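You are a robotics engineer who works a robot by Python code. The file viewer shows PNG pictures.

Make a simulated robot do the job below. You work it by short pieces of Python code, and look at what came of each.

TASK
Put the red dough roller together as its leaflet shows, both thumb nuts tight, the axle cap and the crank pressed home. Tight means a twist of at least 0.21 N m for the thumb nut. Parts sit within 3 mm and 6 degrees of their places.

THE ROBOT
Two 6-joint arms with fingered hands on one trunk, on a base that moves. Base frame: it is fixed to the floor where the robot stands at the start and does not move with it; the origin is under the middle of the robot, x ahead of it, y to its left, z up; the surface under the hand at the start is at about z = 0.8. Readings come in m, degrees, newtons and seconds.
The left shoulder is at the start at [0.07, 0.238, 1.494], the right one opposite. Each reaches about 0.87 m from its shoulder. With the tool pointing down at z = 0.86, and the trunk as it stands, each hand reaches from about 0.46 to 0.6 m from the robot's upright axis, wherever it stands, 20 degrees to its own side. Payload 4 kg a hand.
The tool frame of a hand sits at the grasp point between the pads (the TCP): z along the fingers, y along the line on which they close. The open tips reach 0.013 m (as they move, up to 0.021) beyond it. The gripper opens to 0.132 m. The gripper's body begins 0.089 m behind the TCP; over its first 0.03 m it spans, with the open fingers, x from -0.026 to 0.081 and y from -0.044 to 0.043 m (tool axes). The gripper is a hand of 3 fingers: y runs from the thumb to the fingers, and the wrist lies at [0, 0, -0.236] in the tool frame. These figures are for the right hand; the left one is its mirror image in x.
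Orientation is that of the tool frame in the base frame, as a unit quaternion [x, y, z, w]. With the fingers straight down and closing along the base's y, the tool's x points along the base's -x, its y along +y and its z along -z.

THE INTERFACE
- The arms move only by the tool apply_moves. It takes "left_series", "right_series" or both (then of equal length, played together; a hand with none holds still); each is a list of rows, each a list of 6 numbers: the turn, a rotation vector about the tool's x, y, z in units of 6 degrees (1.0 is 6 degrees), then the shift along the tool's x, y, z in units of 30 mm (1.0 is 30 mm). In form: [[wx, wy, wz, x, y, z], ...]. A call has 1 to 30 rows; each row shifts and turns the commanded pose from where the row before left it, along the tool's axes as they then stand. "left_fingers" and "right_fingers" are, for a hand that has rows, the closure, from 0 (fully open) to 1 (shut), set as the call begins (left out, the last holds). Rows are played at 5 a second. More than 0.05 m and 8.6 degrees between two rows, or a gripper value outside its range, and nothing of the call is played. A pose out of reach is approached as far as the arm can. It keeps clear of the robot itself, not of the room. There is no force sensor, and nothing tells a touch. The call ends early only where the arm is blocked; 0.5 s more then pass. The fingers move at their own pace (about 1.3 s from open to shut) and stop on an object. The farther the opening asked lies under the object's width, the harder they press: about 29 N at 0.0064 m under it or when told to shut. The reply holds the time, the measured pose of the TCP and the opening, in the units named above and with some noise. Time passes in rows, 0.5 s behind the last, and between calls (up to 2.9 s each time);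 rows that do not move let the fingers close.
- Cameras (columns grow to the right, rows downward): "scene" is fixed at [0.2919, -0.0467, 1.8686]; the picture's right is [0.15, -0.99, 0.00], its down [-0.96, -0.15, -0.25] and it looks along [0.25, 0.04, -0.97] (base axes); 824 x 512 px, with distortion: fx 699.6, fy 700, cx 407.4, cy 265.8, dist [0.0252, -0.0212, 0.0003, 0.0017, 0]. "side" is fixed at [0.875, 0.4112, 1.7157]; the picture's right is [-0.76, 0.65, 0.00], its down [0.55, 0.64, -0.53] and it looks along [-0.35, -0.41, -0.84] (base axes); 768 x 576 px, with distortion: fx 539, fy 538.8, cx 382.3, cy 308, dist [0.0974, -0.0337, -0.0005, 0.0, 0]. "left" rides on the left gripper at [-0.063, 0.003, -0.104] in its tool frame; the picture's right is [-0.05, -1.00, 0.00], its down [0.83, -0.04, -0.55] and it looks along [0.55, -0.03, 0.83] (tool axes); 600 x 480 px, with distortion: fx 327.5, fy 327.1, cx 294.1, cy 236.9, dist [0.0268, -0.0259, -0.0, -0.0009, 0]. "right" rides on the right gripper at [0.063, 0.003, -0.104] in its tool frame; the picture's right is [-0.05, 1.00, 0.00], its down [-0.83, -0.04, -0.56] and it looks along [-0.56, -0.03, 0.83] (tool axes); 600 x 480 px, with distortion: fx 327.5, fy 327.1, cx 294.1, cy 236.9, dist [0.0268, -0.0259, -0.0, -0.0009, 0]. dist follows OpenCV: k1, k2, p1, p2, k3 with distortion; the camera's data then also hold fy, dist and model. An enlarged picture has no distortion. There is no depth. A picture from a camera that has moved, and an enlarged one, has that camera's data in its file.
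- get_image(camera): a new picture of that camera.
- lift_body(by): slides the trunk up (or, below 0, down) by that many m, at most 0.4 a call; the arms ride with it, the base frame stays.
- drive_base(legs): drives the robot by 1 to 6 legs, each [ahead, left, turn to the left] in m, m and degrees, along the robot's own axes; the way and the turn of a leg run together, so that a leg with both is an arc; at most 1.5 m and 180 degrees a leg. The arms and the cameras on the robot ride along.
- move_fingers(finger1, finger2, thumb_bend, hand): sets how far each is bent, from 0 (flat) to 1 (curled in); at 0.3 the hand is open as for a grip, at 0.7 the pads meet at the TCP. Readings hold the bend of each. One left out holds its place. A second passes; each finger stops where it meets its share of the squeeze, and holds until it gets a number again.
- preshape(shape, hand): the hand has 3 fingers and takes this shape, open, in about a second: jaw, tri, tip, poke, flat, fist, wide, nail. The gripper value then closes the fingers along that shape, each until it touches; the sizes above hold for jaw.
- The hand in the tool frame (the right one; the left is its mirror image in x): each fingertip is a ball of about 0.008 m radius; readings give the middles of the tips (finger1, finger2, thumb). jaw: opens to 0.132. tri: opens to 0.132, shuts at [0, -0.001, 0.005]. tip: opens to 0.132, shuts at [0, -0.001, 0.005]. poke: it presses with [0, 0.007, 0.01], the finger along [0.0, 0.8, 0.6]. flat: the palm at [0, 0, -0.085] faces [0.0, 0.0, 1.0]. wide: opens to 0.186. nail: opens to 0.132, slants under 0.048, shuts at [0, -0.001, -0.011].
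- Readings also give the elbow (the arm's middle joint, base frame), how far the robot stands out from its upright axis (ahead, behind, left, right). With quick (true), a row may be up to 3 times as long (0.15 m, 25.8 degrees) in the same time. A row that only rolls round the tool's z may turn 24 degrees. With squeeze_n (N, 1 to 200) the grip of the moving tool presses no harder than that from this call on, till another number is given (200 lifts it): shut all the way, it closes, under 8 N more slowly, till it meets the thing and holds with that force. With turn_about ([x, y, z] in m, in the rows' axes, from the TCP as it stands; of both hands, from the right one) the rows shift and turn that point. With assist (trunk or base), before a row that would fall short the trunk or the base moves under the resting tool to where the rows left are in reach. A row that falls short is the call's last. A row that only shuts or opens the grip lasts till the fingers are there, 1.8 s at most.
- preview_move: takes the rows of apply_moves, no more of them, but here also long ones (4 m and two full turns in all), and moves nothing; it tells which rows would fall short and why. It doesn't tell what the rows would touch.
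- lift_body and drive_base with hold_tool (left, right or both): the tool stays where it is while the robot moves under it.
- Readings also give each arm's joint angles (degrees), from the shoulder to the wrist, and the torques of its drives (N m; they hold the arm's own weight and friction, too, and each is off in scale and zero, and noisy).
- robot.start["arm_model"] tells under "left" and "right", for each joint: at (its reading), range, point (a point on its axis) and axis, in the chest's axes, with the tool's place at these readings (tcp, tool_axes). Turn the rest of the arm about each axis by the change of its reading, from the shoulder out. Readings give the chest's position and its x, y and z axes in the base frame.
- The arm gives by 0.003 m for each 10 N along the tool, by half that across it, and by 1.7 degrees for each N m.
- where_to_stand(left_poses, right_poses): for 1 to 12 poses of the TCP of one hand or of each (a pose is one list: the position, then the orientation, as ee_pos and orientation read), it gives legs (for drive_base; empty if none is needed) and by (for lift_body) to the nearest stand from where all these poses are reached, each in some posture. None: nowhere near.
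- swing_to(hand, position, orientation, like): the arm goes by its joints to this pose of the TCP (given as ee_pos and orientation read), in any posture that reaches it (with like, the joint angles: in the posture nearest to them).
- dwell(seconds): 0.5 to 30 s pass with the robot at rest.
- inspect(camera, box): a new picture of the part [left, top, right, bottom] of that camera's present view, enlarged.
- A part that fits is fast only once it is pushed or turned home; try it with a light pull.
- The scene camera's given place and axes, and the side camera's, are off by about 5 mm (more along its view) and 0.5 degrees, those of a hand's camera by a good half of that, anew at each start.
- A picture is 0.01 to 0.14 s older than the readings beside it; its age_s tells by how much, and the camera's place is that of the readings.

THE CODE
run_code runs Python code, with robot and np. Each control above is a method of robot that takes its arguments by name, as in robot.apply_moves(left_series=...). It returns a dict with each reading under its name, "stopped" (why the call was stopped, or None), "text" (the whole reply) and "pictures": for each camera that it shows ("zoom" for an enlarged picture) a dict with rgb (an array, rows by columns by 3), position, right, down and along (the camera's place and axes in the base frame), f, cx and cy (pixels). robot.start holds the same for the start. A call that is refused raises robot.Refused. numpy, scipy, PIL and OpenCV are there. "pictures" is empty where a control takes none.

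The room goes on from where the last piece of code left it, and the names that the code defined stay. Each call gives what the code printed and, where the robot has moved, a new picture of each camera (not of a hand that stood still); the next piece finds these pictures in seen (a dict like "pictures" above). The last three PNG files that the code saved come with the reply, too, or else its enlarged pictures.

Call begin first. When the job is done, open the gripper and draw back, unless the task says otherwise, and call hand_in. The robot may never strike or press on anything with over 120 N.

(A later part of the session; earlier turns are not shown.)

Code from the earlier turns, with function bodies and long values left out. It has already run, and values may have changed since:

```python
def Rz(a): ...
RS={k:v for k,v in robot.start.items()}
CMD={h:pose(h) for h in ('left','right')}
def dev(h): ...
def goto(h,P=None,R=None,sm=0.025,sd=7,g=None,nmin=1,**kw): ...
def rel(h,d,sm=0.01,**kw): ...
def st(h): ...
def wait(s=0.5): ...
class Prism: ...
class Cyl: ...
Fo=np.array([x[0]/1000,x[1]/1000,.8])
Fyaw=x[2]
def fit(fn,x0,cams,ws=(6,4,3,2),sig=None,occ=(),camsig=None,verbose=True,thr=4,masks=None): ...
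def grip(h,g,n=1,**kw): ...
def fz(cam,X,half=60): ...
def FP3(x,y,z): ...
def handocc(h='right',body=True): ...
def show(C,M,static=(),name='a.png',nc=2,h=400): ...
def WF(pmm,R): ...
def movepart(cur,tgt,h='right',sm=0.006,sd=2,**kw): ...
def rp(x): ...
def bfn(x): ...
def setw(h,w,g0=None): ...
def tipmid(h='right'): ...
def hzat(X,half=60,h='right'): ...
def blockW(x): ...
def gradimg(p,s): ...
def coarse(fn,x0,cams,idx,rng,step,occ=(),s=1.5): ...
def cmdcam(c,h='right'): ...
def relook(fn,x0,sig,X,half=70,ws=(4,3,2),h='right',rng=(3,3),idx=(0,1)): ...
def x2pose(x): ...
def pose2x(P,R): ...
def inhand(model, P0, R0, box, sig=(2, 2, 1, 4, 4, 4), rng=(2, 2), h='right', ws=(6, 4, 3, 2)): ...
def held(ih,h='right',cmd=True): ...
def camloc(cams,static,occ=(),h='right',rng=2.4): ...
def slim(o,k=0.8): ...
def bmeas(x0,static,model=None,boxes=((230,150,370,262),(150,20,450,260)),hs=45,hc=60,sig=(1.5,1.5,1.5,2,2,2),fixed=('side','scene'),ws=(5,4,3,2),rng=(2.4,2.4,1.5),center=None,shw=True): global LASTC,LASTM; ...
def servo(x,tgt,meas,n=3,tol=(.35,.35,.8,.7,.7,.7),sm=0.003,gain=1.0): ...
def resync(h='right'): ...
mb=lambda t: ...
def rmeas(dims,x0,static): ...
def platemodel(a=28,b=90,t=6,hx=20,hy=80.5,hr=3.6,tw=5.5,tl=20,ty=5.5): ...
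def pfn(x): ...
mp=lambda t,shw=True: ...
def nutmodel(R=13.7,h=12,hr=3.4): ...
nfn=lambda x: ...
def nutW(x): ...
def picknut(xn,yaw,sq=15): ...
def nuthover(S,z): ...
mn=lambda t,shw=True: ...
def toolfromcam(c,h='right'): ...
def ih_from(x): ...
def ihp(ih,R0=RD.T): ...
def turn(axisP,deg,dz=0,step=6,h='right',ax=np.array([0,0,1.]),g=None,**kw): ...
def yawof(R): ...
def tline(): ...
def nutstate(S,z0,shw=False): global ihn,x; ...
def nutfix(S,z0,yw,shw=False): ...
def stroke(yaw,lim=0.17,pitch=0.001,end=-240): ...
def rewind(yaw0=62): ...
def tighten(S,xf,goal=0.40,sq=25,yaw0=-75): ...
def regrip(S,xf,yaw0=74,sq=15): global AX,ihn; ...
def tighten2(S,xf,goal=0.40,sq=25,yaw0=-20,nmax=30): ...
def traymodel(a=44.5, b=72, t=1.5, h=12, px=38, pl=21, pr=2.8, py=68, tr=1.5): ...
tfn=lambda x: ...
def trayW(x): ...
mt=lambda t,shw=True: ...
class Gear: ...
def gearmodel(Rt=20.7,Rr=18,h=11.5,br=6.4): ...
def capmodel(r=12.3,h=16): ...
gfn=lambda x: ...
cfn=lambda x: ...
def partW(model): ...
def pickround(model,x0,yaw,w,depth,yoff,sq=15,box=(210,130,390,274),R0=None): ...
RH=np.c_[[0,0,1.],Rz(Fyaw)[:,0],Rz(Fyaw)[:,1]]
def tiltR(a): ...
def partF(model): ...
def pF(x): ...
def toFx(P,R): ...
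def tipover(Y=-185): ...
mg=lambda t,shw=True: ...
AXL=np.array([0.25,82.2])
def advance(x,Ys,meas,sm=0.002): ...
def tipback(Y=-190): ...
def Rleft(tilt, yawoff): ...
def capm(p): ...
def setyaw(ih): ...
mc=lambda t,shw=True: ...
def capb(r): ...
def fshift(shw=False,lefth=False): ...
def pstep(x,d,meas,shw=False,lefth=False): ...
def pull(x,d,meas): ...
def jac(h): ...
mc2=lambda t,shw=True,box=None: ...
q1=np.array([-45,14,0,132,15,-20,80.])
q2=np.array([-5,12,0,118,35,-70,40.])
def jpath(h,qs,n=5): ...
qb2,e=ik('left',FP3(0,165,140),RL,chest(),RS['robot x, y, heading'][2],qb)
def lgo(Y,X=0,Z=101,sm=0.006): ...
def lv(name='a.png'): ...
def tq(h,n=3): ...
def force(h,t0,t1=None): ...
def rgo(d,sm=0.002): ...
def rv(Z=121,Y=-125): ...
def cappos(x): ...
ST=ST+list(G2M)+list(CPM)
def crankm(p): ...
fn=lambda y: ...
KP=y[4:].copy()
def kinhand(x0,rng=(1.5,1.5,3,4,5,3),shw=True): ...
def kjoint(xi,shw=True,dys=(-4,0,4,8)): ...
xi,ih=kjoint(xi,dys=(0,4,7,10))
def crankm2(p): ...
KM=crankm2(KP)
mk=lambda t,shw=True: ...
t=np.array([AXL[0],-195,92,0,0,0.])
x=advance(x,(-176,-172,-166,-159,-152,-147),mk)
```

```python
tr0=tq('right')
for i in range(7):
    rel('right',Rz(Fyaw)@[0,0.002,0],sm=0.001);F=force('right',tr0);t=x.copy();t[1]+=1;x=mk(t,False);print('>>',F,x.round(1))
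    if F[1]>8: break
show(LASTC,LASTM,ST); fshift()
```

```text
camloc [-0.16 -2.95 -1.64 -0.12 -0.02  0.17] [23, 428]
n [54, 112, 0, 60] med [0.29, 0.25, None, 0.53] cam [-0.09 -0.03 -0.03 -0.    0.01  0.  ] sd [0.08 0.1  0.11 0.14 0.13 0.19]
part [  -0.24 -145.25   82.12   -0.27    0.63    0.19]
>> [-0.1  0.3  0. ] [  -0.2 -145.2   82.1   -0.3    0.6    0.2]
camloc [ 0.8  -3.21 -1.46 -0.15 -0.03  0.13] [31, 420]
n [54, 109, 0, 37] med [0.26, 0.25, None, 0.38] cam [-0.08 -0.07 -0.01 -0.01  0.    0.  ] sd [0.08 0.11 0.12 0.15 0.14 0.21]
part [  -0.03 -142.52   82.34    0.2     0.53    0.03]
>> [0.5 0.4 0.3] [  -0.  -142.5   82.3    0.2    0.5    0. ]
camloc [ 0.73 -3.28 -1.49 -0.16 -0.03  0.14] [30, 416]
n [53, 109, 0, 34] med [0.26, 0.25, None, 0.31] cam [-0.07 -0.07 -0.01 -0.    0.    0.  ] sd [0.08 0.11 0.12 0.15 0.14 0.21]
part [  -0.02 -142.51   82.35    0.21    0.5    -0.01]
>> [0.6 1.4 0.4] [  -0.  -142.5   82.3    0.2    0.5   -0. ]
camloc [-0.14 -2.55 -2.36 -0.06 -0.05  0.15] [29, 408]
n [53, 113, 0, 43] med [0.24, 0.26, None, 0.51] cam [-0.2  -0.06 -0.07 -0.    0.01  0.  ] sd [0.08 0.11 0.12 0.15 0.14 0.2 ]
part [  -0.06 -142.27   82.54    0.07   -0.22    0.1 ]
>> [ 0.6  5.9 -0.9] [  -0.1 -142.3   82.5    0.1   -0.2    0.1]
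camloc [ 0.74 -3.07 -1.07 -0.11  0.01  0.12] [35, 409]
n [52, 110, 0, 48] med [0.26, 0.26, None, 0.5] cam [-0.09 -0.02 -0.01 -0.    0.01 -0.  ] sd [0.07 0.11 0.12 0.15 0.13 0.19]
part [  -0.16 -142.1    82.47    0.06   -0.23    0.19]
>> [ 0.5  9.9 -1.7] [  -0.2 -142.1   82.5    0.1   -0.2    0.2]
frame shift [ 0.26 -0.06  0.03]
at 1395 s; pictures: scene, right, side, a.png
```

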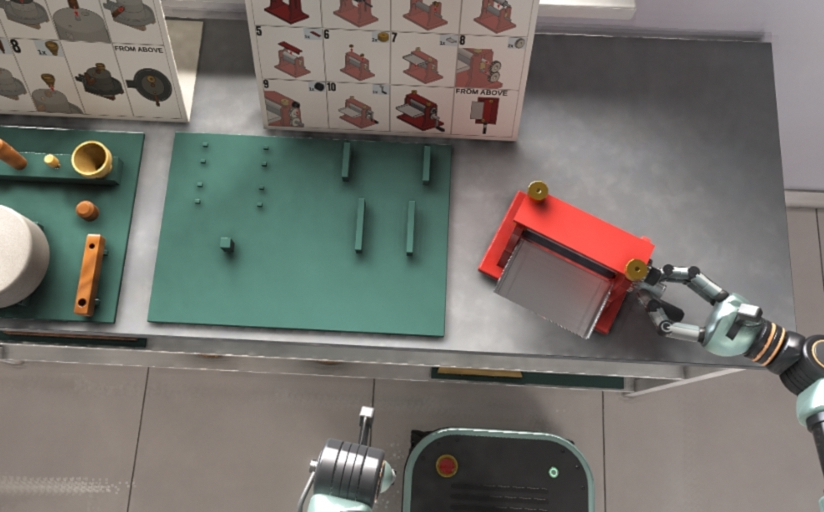

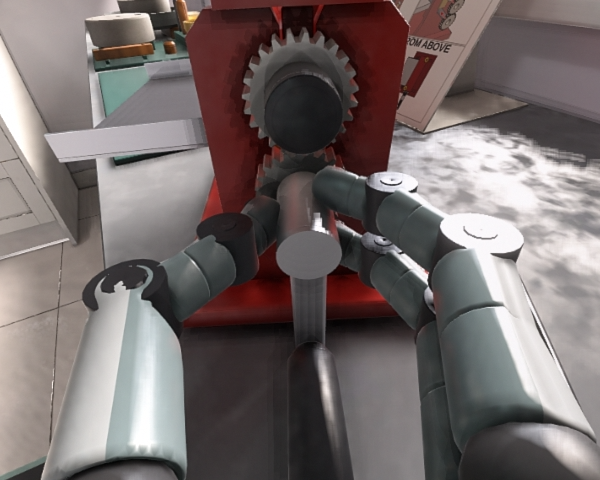

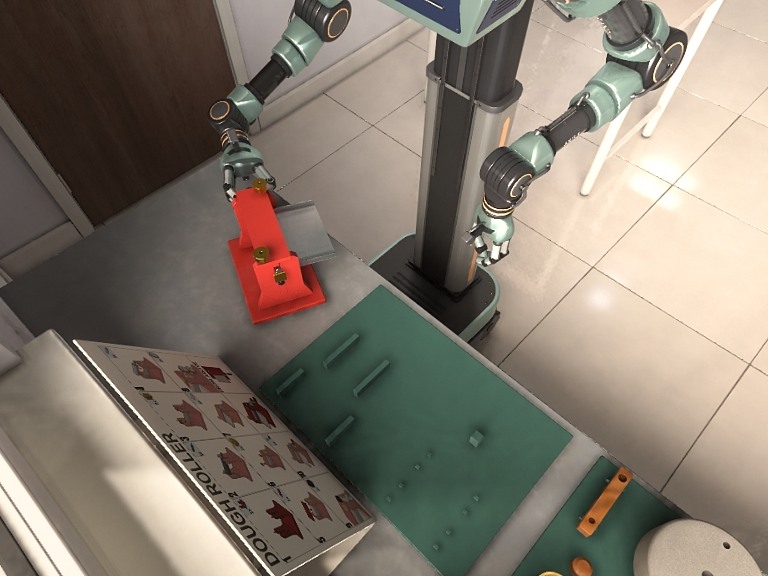

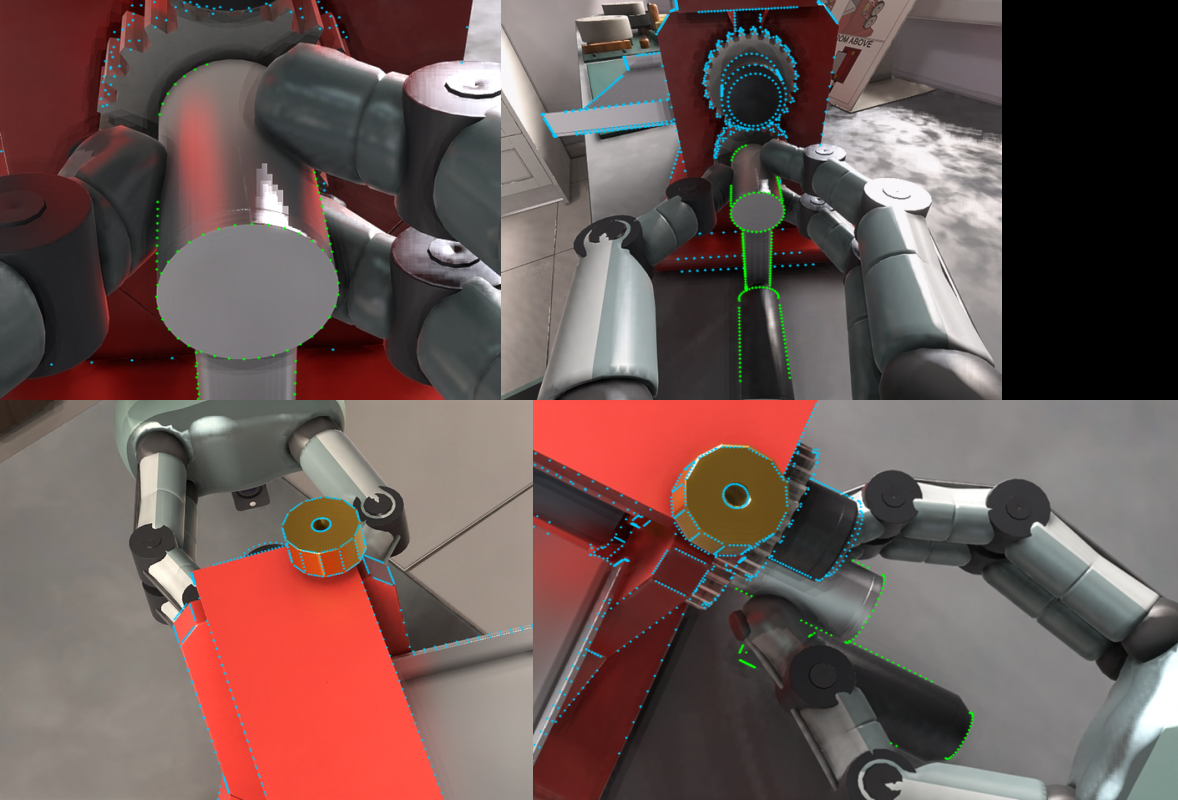

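```python
rel('right',Rz(Fyaw)@[0,-0.004,0],sm=0.002); wait(); PG=CMD['right'][0].copy(); RG=CMD['right'][1].copy()
grip('right',0.72); wait(0.6); rel('right',Rz(Fyaw)@[0,-0.065,0],sm=0.005); wait(); st('right')
mk2=lambda t,shw=True: bmeas(t,ST,KM,boxes=(hzat(pF(t)[0]+[0,0,-0.02],100),(0,0,600,480)),hs=50,hc=65,sig=(1.5,1.5,1.5,3,3,3),shw=shw,rng=(2,3,2))
x=mk2(x)
```

```text
g 0.72 w 0.0364 tips [[0.011, 0.0266, 0.0053], [-0.0112, 0.0272, 0.0046], [0.0001, -0.0273, 0.0034]] bend [0.59, 0.59, 0.59]
right P [ 0.5476 -0.4201  0.8857] eul [-102.1   84.3    8.7] dev [ 0.1 -0.9  0.7] [ 0.03 -0.16  0.08] w 0.0364 q [-16.8, 24.3, 0.0, 81.6, 120.0, -67.0, -25.1] tq [2.03, 6.76, 0.25, 3.28, 0.77, -0.18, -0.07]
camloc [-0.75 -2.21 -1.87 -0.08  0.09  0.22] [43, 474]
n [100, 146, 0, 79] med [0.35, 0.27, None, 0.87] cam [-0.11 -0.17 -0.05 -0.    0.01  0.01] sd [0.09 0.13 0.12 0.12 0.15 0.19]
part [  -0.02 -142.06   82.66    0.23   -0.22    0.32]
at 1402 s; pictures: scene, right, side, a.png
```

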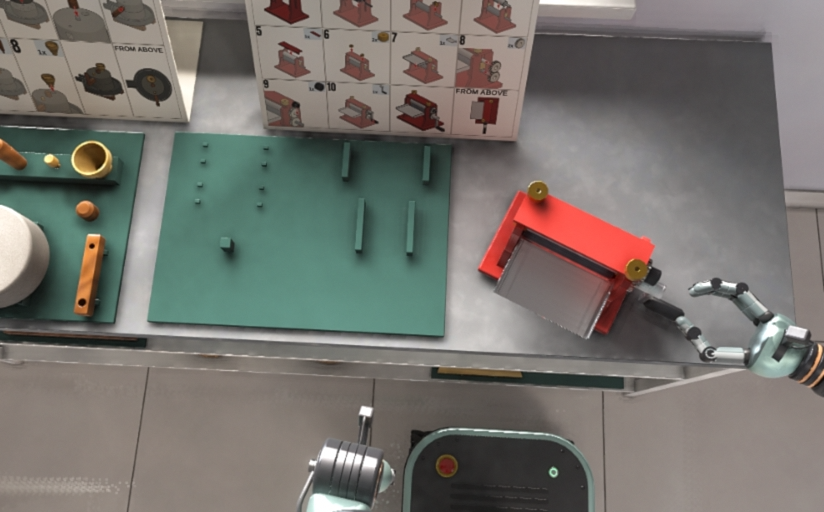

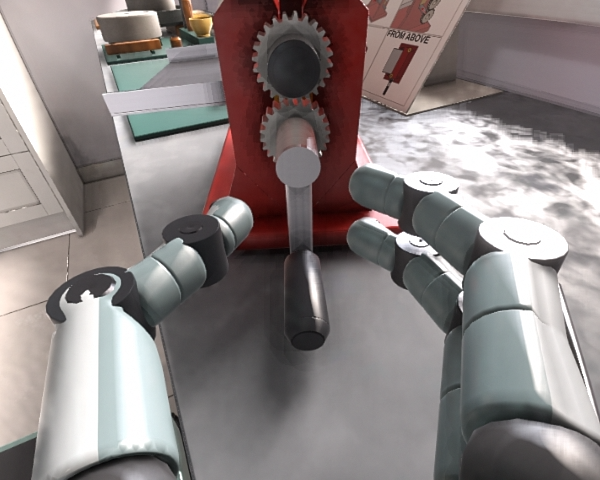

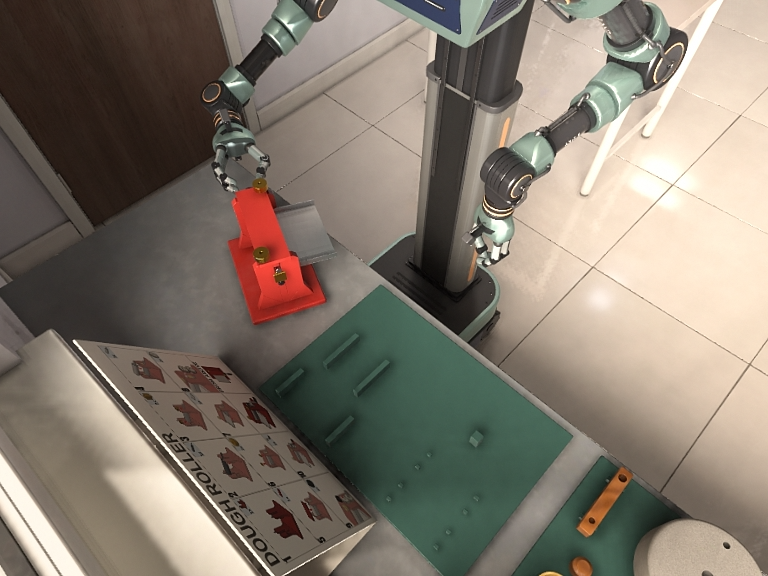

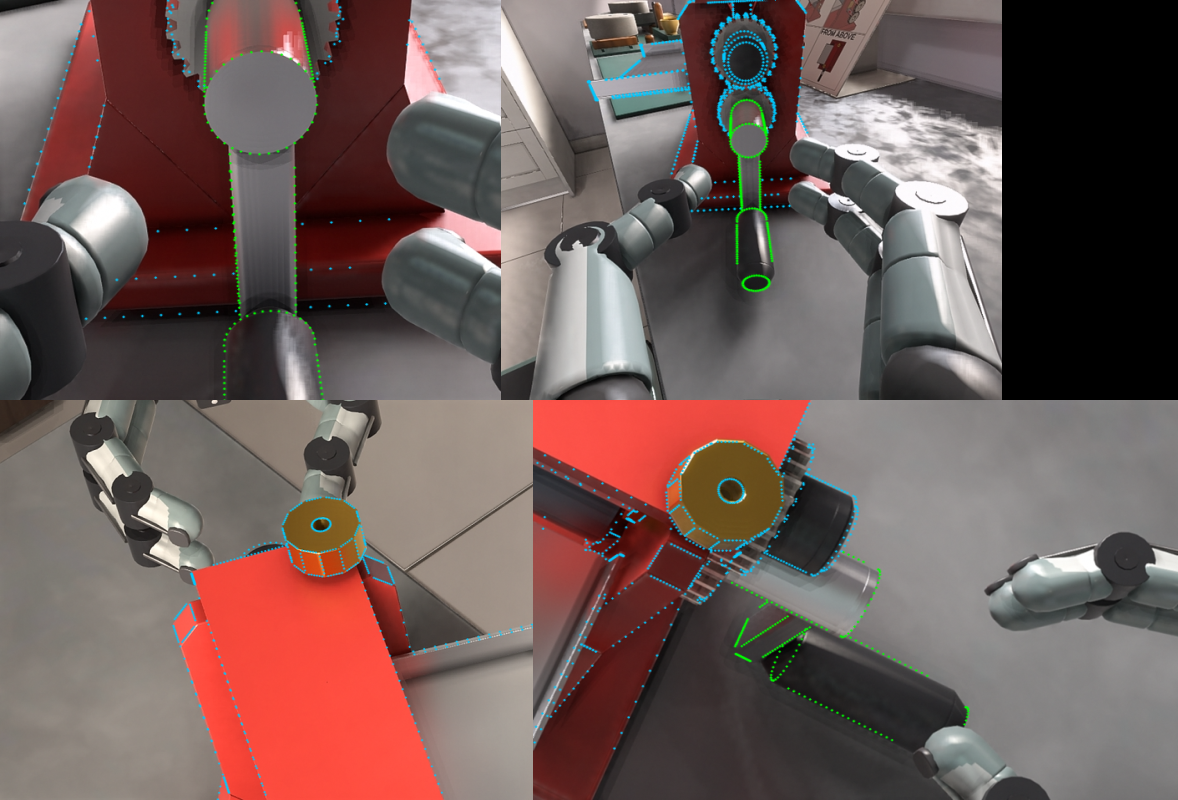

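```python
resync('left'); qn=np.array(RS['left_joint angles'],float); print(qn)
jpath('left',[qn,q1,q2,qb2],3); wait(); st('left'); print(RS['left_fingertips'])
lgo(125,X=5,Z=110,sm=0.01); lgo(104,X=5,Z=102); lgo(101,X=5,Z=102,sm=0.002); tl0=tq('left'); YL=101
for i in range(9):
    YL-=1.5; lgo(YL,X=5,Z=102,sm=0.002); F=force('left',tl0); print(YL,F,(Rz(Fyaw).T@dev('left')[0]).round(1),RS['left_fingertips'][0])
    if F[1]<-5: break
lv(); fshift(lefth=True)
```

```text
[-51.4  13.7   0.  130.5   9.2 -78.8  90.4]
left P [ 0.6683 -0.0963  0.9383] eul [-89.2 -55.2   0.2] dev [-1.2 -1.  -0.9] [-0.19 -0.04  0.24] w 0.0001 q [28.2, 9.0, 0.0, 64.5, 63.2, -98.5, -2.6] tq [12.72, 1.39, 0.63, 6.62, 0.77, -0.03, 0.07]
[[-0.0118, 0.0, 0.0035], [0.0117, -0.0009, 0.0034], [0.0006, -0.0003, 0.0004]]
99.5 [0.3 0.2 0.1] [-0.8 -0.4  0.5] [-0.0118, 0.0, 0.0035]
98.0 [-0.1  0.4  0.2] [-0.2 -0.3  0. ] [-0.0118, 0.0, 0.0035]
96.5 [-0.3  0.2 -0. ] [ 0.1 -1.   0.6] [-0.0118, 0.0, 0.0035]
95.0 [ 0.1 -0.1 -0. ] [-0.3 -1.   1. ] [-0.0118, 0.0, 0.0035]
93.5 [-0.5 -1.1 -0.3] [-1.3 -1.8  1.4] [-0.0118, 0.0, 0.0035]
92.0 [-0.6 -3.1 -0.3] [-1.5 -0.6  1.4] [-0.0118, 0.0, 0.0035]
90.5 [ 0.1 -4.8  0.2] [-0.8  2.4  1.1] [-0.0119, -0.0014, 0.0019]
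89.0 [-1.  -7.   0.4] [-0.8  3.9  1.1] [-0.0119, -0.0014, 0.0019]
frame shift [ 0.16 -0.04 -0.  ]
at 1431 s; pictures: scene, left, side, a.png
```

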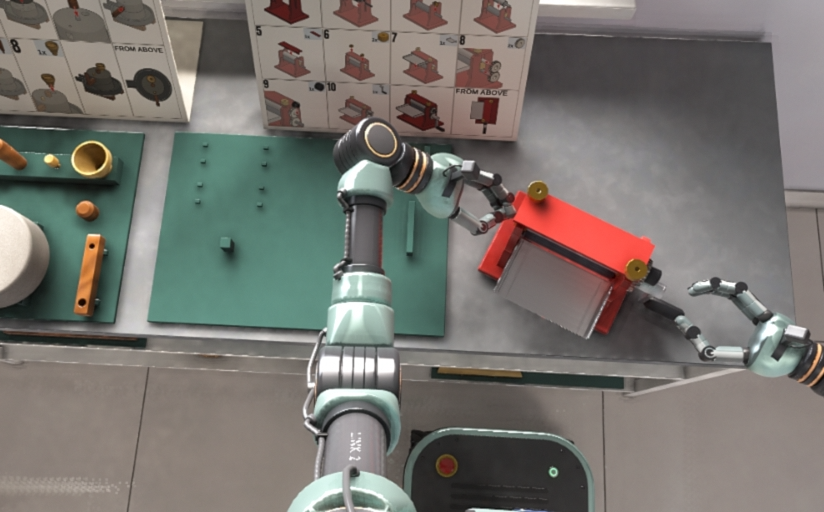

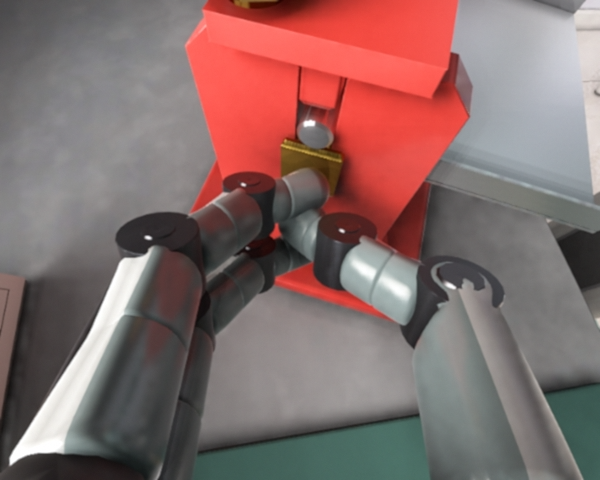

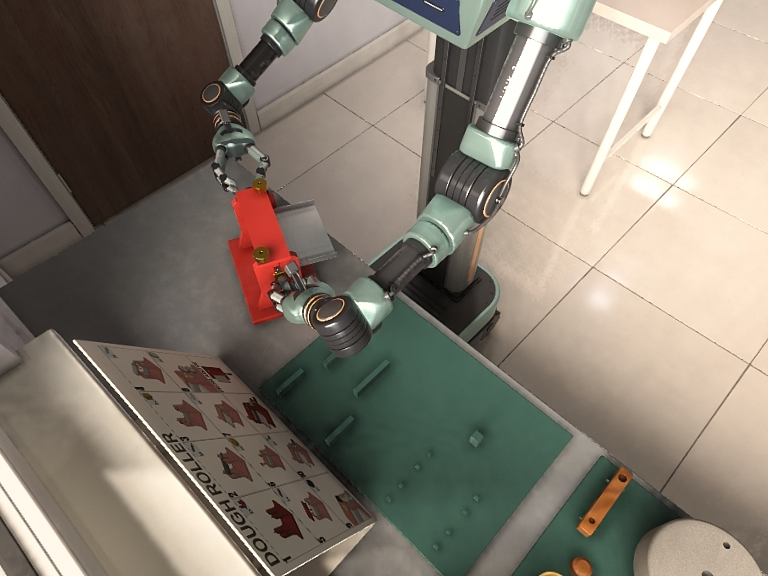

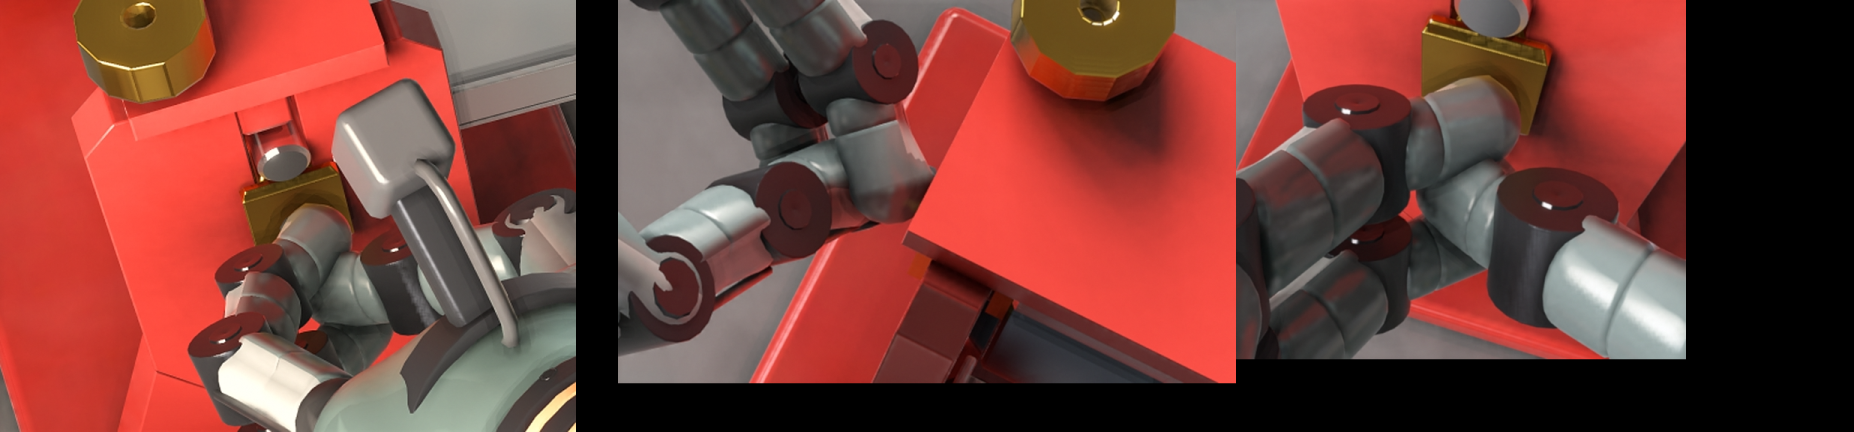

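```python
P,R=CMD['right']; N=P+R@[0,0.001,0.015]
goto('right',N-RH@[0,0.001,0.015],RH,sm=0.003,sd=2); grip('right',1.0,squeeze_n=200); wait(1.5); print(RS['right_fingertips']); st('right')
PR0=CMD['right'][0].copy(); print((Rz(Fyaw).T@(PR0-Fo)*1000).round(1))
rgo(24,0.004); rgo(28); tr0=tq('right'); DR=28
for i in range(10):
    DR+=2; rgo(DR); F=force('right',tr0); print(DR,F,(Rz(Fyaw).T@dev('right')[0]).round(1),RS['right_fingertips'])
    if F[1]>8: break
rv(82,-145); fshift(lefth=True)
```

```text
g 1.0 w 0.0 tips [[0.0118, 0.0019, 0.0027], [-0.0126, 0.0012, 0.0039], [0.0001, -0.002, 0.0011]] bend [0.73, 0.73, 0.73]
[[0.012, 0.0013, 0.0024], [-0.0119, 0.0004, 0.003], [-0.0003, 0.0002, 0.0012]]
solution.py:74: UserWarning: Gimbal lock detected. Setting third angle to zero since it is not possible to uniquely determine all angles.
right P [ 0.5454 -0.4193  0.8838] eul [-109.1   90.     0. ] dev [-2.5  0.2  0.2] [ 0.   -0.   -0.12] w 0.0 q [-13.1, 22.6, 0.0, 73.5, 123.7, -74.6, -29.5] tq [2.15, 7.02, 0.33, 3.29, 0.79, -0.2, -0.02]
[  -1.6 -189.1   83.6]
30 [ 0.3  0.3 -0.4] [-2.8 -0.  -0.3] [[0.012, 0.0013, 0.0024], [-0.0119, 0.0004, 0.003], [-0.0003, 0.0002, 0.0012]]
32 [ 0.5  1.  -0.9] [-1.8 -0.1  1.5] [[0.012, 0.0013, 0.0024], [-0.0119, 0.0004, 0.003], [-0.0003, 0.0002, 0.0012]]
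34 [ 0.4  1.4 -0.7] [-2.7 -0.7  0.9] [[0.012, 0.0013, 0.0024], [-0.0119, 0.0004, 0.003], [-0.0003, 0.0002, 0.0012]]
36 [-1.   4.4 -0.8] [-1.9 -1.6  1.5] [[0.012, 0.0013, 0.0024], [-0.0123, -0.001, 0.0035], [-0.0003, 0.0002, 0.0012]]
38 [-0.8  7.  -1.8] [-1.7 -3.2  1.5] [[0.012, 0.0013, 0.0024], [-0.0123, -0.001, 0.0035], [-0.0003, 0.0002, 0.0012]]
40 [-0.4 11.9 -3.1] [-0.7 -5.1  0.3] [[0.0118, 0.0012, 0.0017], [-0.0119, 0.0, 0.0018], [-0.0003, 0.0002, 0.0012]]
frame shift [ 0.16 -0.07  0.01]
at 1449 s; pictures: scene, right, side, b.png
```

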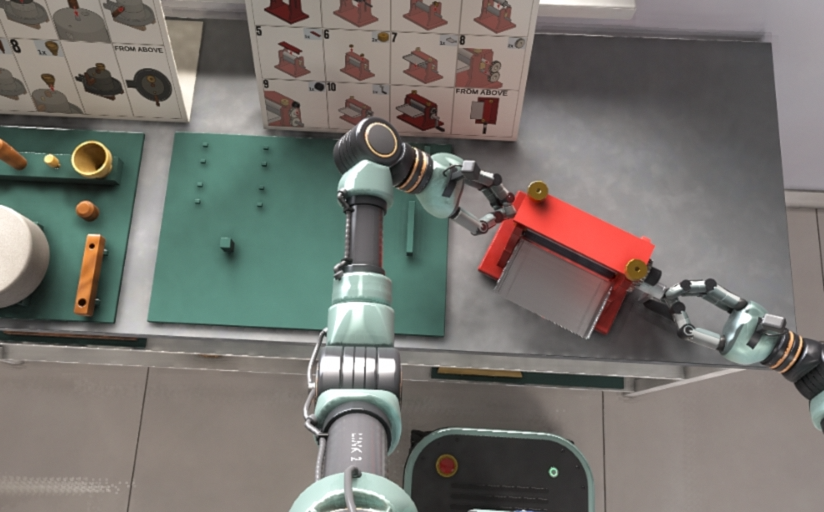

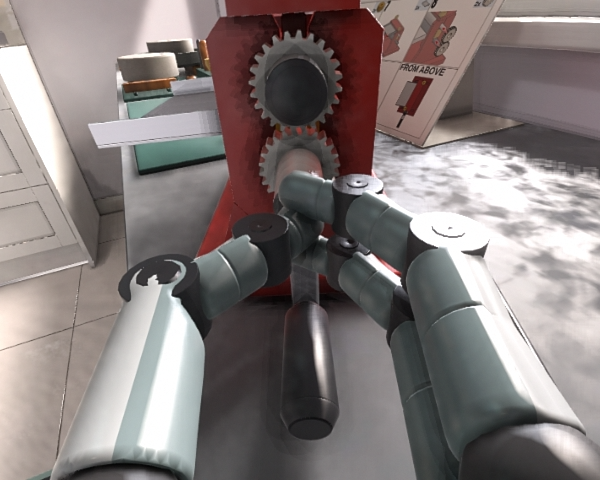

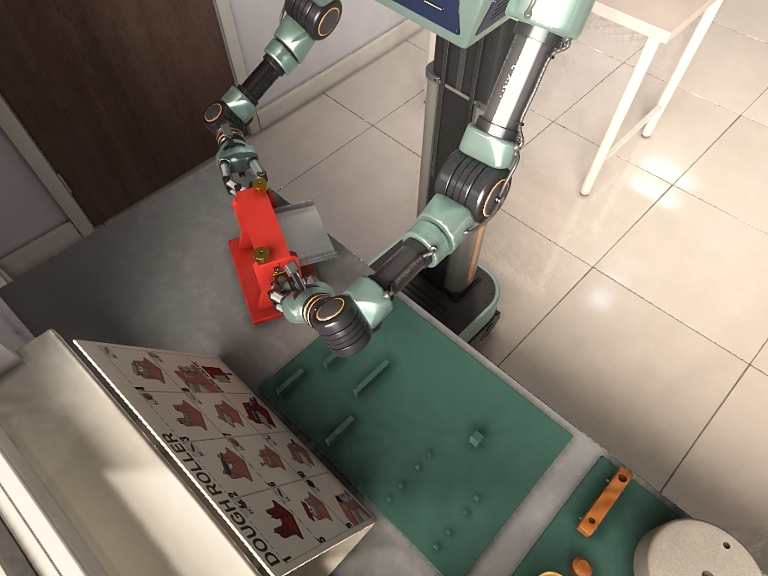

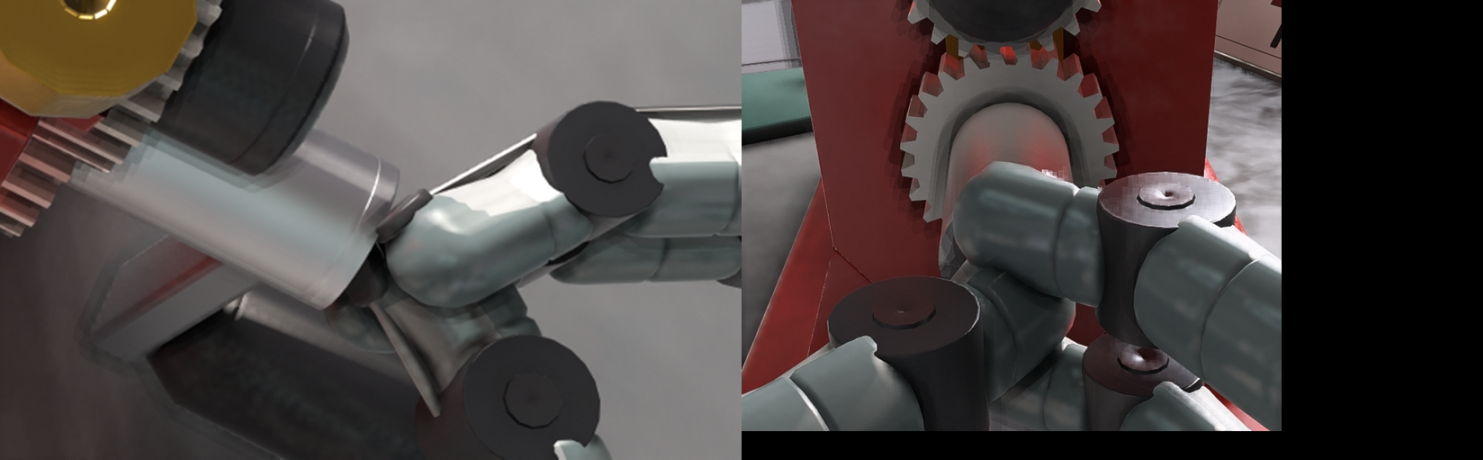

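```python
def kpos(x):
    c=fz('scene',FP3(0,-140,70),45);c['occ']=slim(handocc('right'))
    y,M,C=fit(partF(KM),x,[c],ws=(6,4,3,2),sig=(.5,2,.3,1,.5,1),occ=ST,verbose=False);return y
for i in range(9):
    DR+=2.2; YL-=2.6; lgo(YL,X=5,Z=102,sm=0.002); rgo(DR); F=force('right',tr0); FL=force('left',tl0,np.array(RS['left_joint torques']))
    print(round(DR,1),round(YL,1),'R',F,'L',FL,RS['right_fingertips'],RS['left_fingertips'][0],'crank',kpos(x).round(1))
    d=fshift(lefth=True)
    if F[1]>45 or abs(d[1])>1.5 or abs(d[2])>0.7: break
rv(82,-145); lv()
```

```text
42.2 86.4 R [-1.7 19.1 -4.9] L [ -1.2 -13.8   1. ] [[0.0129, 0.0003, 0.0018], [-0.0119, 0.0, 0.0018], [-0.0003, 0.0002, 0.0012]] [-0.0119, -0.0014, 0.0019] crank [  -0.3 -142.3   82.6   -0.1   -0.2    0.3]
frame shift [ 0.16 -0.08  0.01]
44.4 83.8 R [-1.7 22.5 -6. ] L [ -1.9 -17.9   1.9] [[0.0129, 0.0003, 0.0018], [-0.0119, 0.0, 0.0018], [-0.0003, 0.0002, 0.0012]] [-0.0119, -0.0014, 0.0019] crank [  -0.3 -142.3   82.6   -0.1   -0.2    0.3]
frame shift [ 0.17 -0.08  0.01]
46.6 81.2 R [-1.8 29.  -7.6] L [ -2.  -23.4   2.9] [[0.0129, 0.0003, 0.0018], [-0.0119, 0.0, 0.0018], [0.0, 0.0, 0.0007]] [-0.0119, -0.0006, 0.0014] crank [  -0.3 -142.3   82.6   -0.1   -0.2    0.3]
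frame shift [ 0.16 -0.09  0.01]
48.8 78.6 R [-2.4 35.3 -8.9] L [ -2.3 -28.3   2.9] [[0.0129, 0.0003, 0.0018], [-0.0119, 0.0, 0.0018], [0.0, 0.0, 0.0007]] [-0.0119, -0.0006, 0.0014] crank [  -0.3 -142.3   82.6   -0.    -0.2    0.3]
frame shift [ 0.16 -0.09  0.01]
51.0 76.0 R [ -2.5  42.3 -10.9] L [ -3.2 -32.5   3.5] [[0.0129, 0.0003, 0.0018], [-0.0119, 0.0, 0.0018], [0.0, 0.0, 0.0007]] [-0.0119, -0.0006, 0.0014] crank [  -0.3 -142.2   82.6   -0.    -0.2    0.3]
frame shift [ 0.17 -0.1   0.01]
53.2 73.4 R [ -2.6  48.1 -12.2] L [ -3.5 -37.3   3.8] [[0.0129, 0.0003, 0.0018], [-0.0119, 0.0, 0.0018], [0.0, 0.0, 0.0007]] [-0.0113, -0.0005, -0.0006] crank [  -0.3 -142.3   82.6    0.    -0.2    0.3]
frame shift [ 0.16 -0.09  0.01]
at 1462 s; pictures: scene, right, side, b.png, a.png
```

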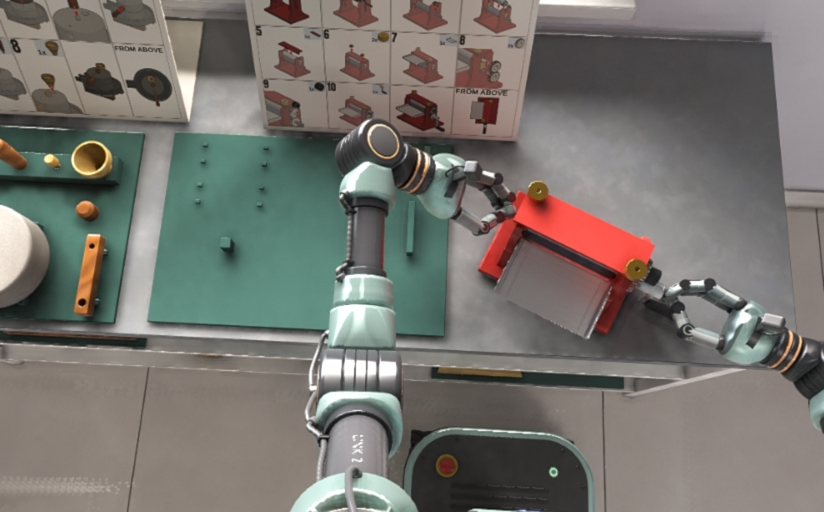

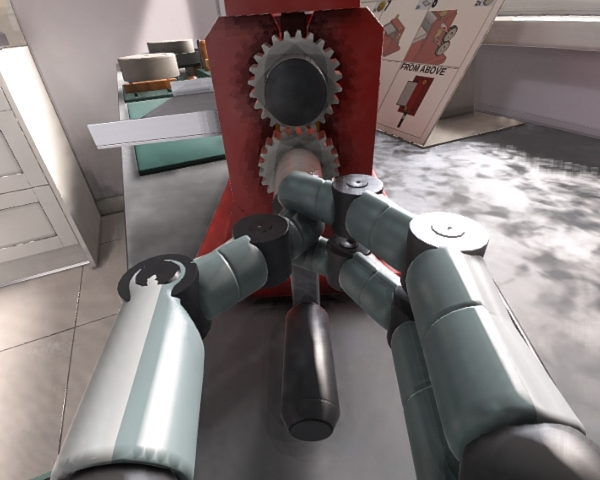

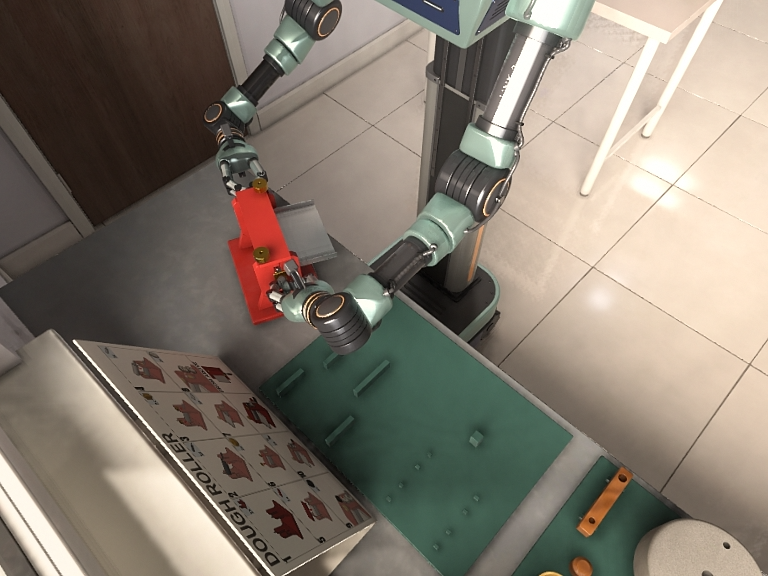

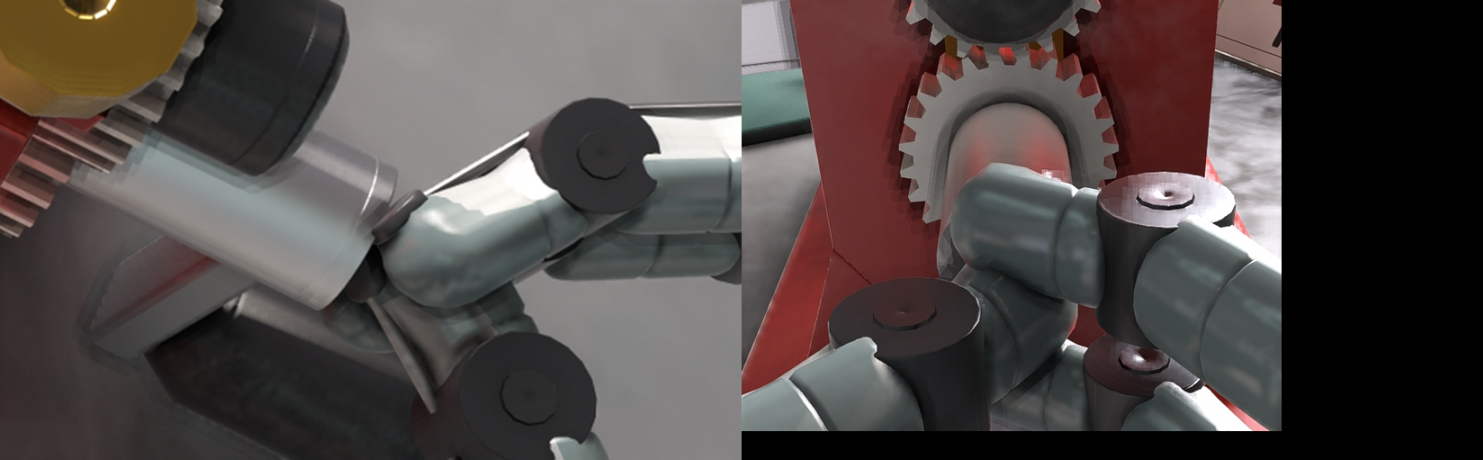

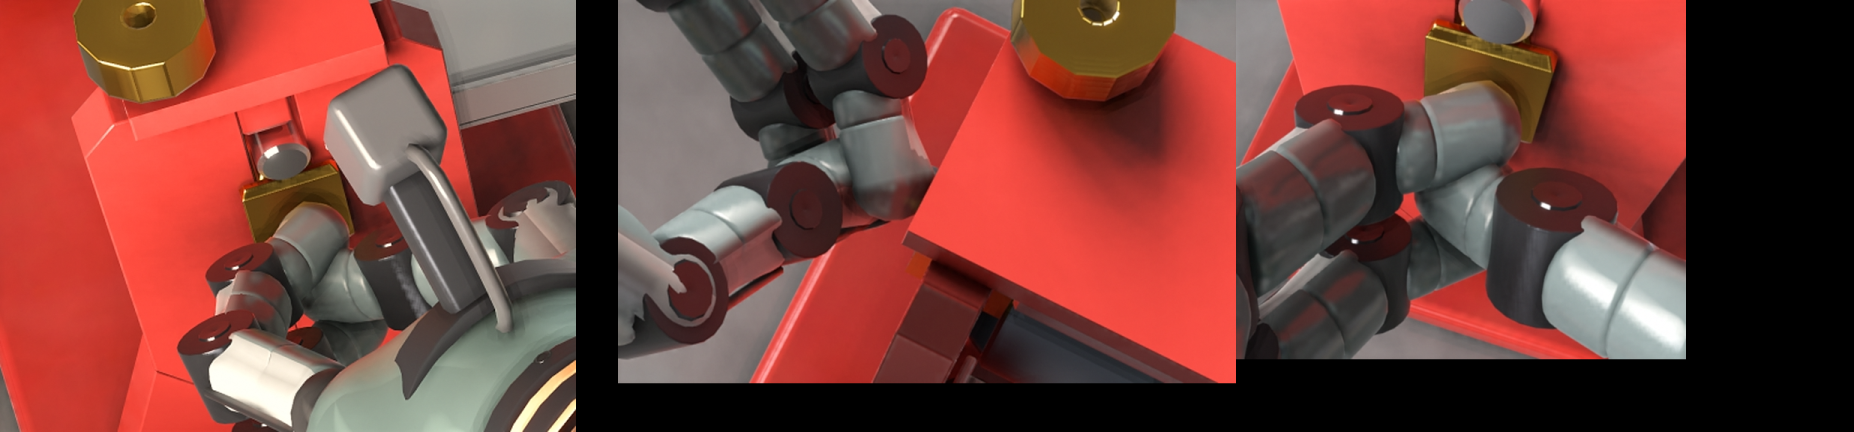

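```python
while DR>35:
    DR-=3; YL=min(YL+3.5,97); lgo(YL,X=5,Z=102,sm=0.003); rgo(DR,0.003)
YL=104; lgo(YL,X=5,Z=102,sm=0.003); rgo(15,0.005); grip('right',0.72); wait(1.0)
Yv=Rz(Fyaw)@[0,0.001,0]
goto('right',PG-45*Yv,RG,sm=0.003,sd=2); PR0=PG.copy(); rgo(-8,0.005); rgo(-2); tr1=tq('right'); grip('right',1.0,squeeze_n=10); wait(1.0); print(force('right',tr1))
x=mk(x,False); print(ihp(ih_from(x))); DR=-2
for i in range(7):
    DR-=1.5; rgo(DR); F=force('right',tr1); x=mk(x,False); print('>>',DR,F,x.round(1),ihp(ih_from(x))[:3])
    if F[1]<-6.5 or x[1]<-146.5: break
show(LASTC,LASTM,ST)
```

```text
g 0.72 w 0.0357 tips [[0.013, 0.0258, 0.005], [-0.0116, 0.0261, 0.0048], [0.0005, -0.0274, 0.0038]] bend [0.59, 0.59, 0.59]
g 1.0 w 0.0127 tips [[0.0124, 0.0127, 0.0048], [-0.0126, 0.0154, 0.0059], [0.0005, -0.015, 0.0034]] bend [0.67, 0.66, 0.66]
[ 2.   0.2 -0. ]
camloc [ 0.13 -2.48 -1.27 -0.11 -0.08  0.03] [27, 409]
n [52, 113, 0, 46] med [0.25, 0.25, None, 0.22] cam [-0.02 -0.08  0.01 -0.01 -0.    0.  ] sd [0.07 0.1  0.11 0.13 0.12 0.18]
part [  -0.1  -142.1    82.66    0.07   -0.31   -0.  ]
[ -3.67   2.21 -13.21   1.62   5.38   0.58]
camloc [ 0.12 -2.51 -1.27 -0.13 -0.06  0.02] [30, 417]
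n [53, 111, 0, 48] med [0.24, 0.25, None, 0.23] cam [-0.03 -0.08  0.01 -0.01 -0.    0.  ] sd [0.07 0.1  0.11 0.13 0.12 0.18]
part [   0.02 -142.16   82.61    0.26   -0.3    -0.03]
>> -3.5 [-0.2 -2.3  0.8] [   0.  -142.2   82.6    0.3   -0.3   -0. ] [ -3.78   2.42 -12.8 ]
camloc [-0.76 -2.86 -2.03 -0.1  -0.04  0.1 ] [30, 409]
n [54, 114, 0, 47] med [0.27, 0.26, None, 0.26] cam [-0.09 -0.12 -0.   -0.01  0.    0.  ] sd [0.07 0.1  0.11 0.13 0.13 0.17]
part [   0.09 -142.48   82.82    0.24   -0.34   -0.01]
>> -5.0 [ 0.2 -4.1  0.9] [   0.1 -142.5   82.8    0.2   -0.3   -0. ] [ -3.62   2.36 -12.86]
camloc [-0.75 -2.19 -1.54 -0.12 -0.08  0.07] [28, 420]
n [53, 113, 0, 60] med [0.23, 0.24, None, 0.39] cam [-0.11 -0.04 -0.03 -0.    0.   -0.  ] sd [0.07 0.1  0.11 0.13 0.12 0.18]
part [   0.09 -144.     82.69    0.17   -0.28    0.04]
>> -6.5 [ 0.6 -3.7  0.9] [   0.1 -144.    82.7    0.2   -0.3    0. ] [ -3.8    2.33 -12.44]
camloc [-0.81 -2.23 -1.52 -0.12 -0.09  0.08] [24, 424]
n [52, 112, 0, 58] med [0.22, 0.25, None, 0.41] cam [-0.09 -0.04 -0.02 -0.01  0.   -0.  ] sd [0.07 0.1  0.11 0.13 0.12 0.18]
part [   0.1  -144.02   82.64    0.16   -0.3     0.  ]
>> -8.0 [ 0.8 -6.9  2.3] [   0.1 -144.    82.6    0.2   -0.3    0. ] [ -3.86   2.09 -12.12]
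at 1489 s; pictures: scene, right, left, side, a.png
```

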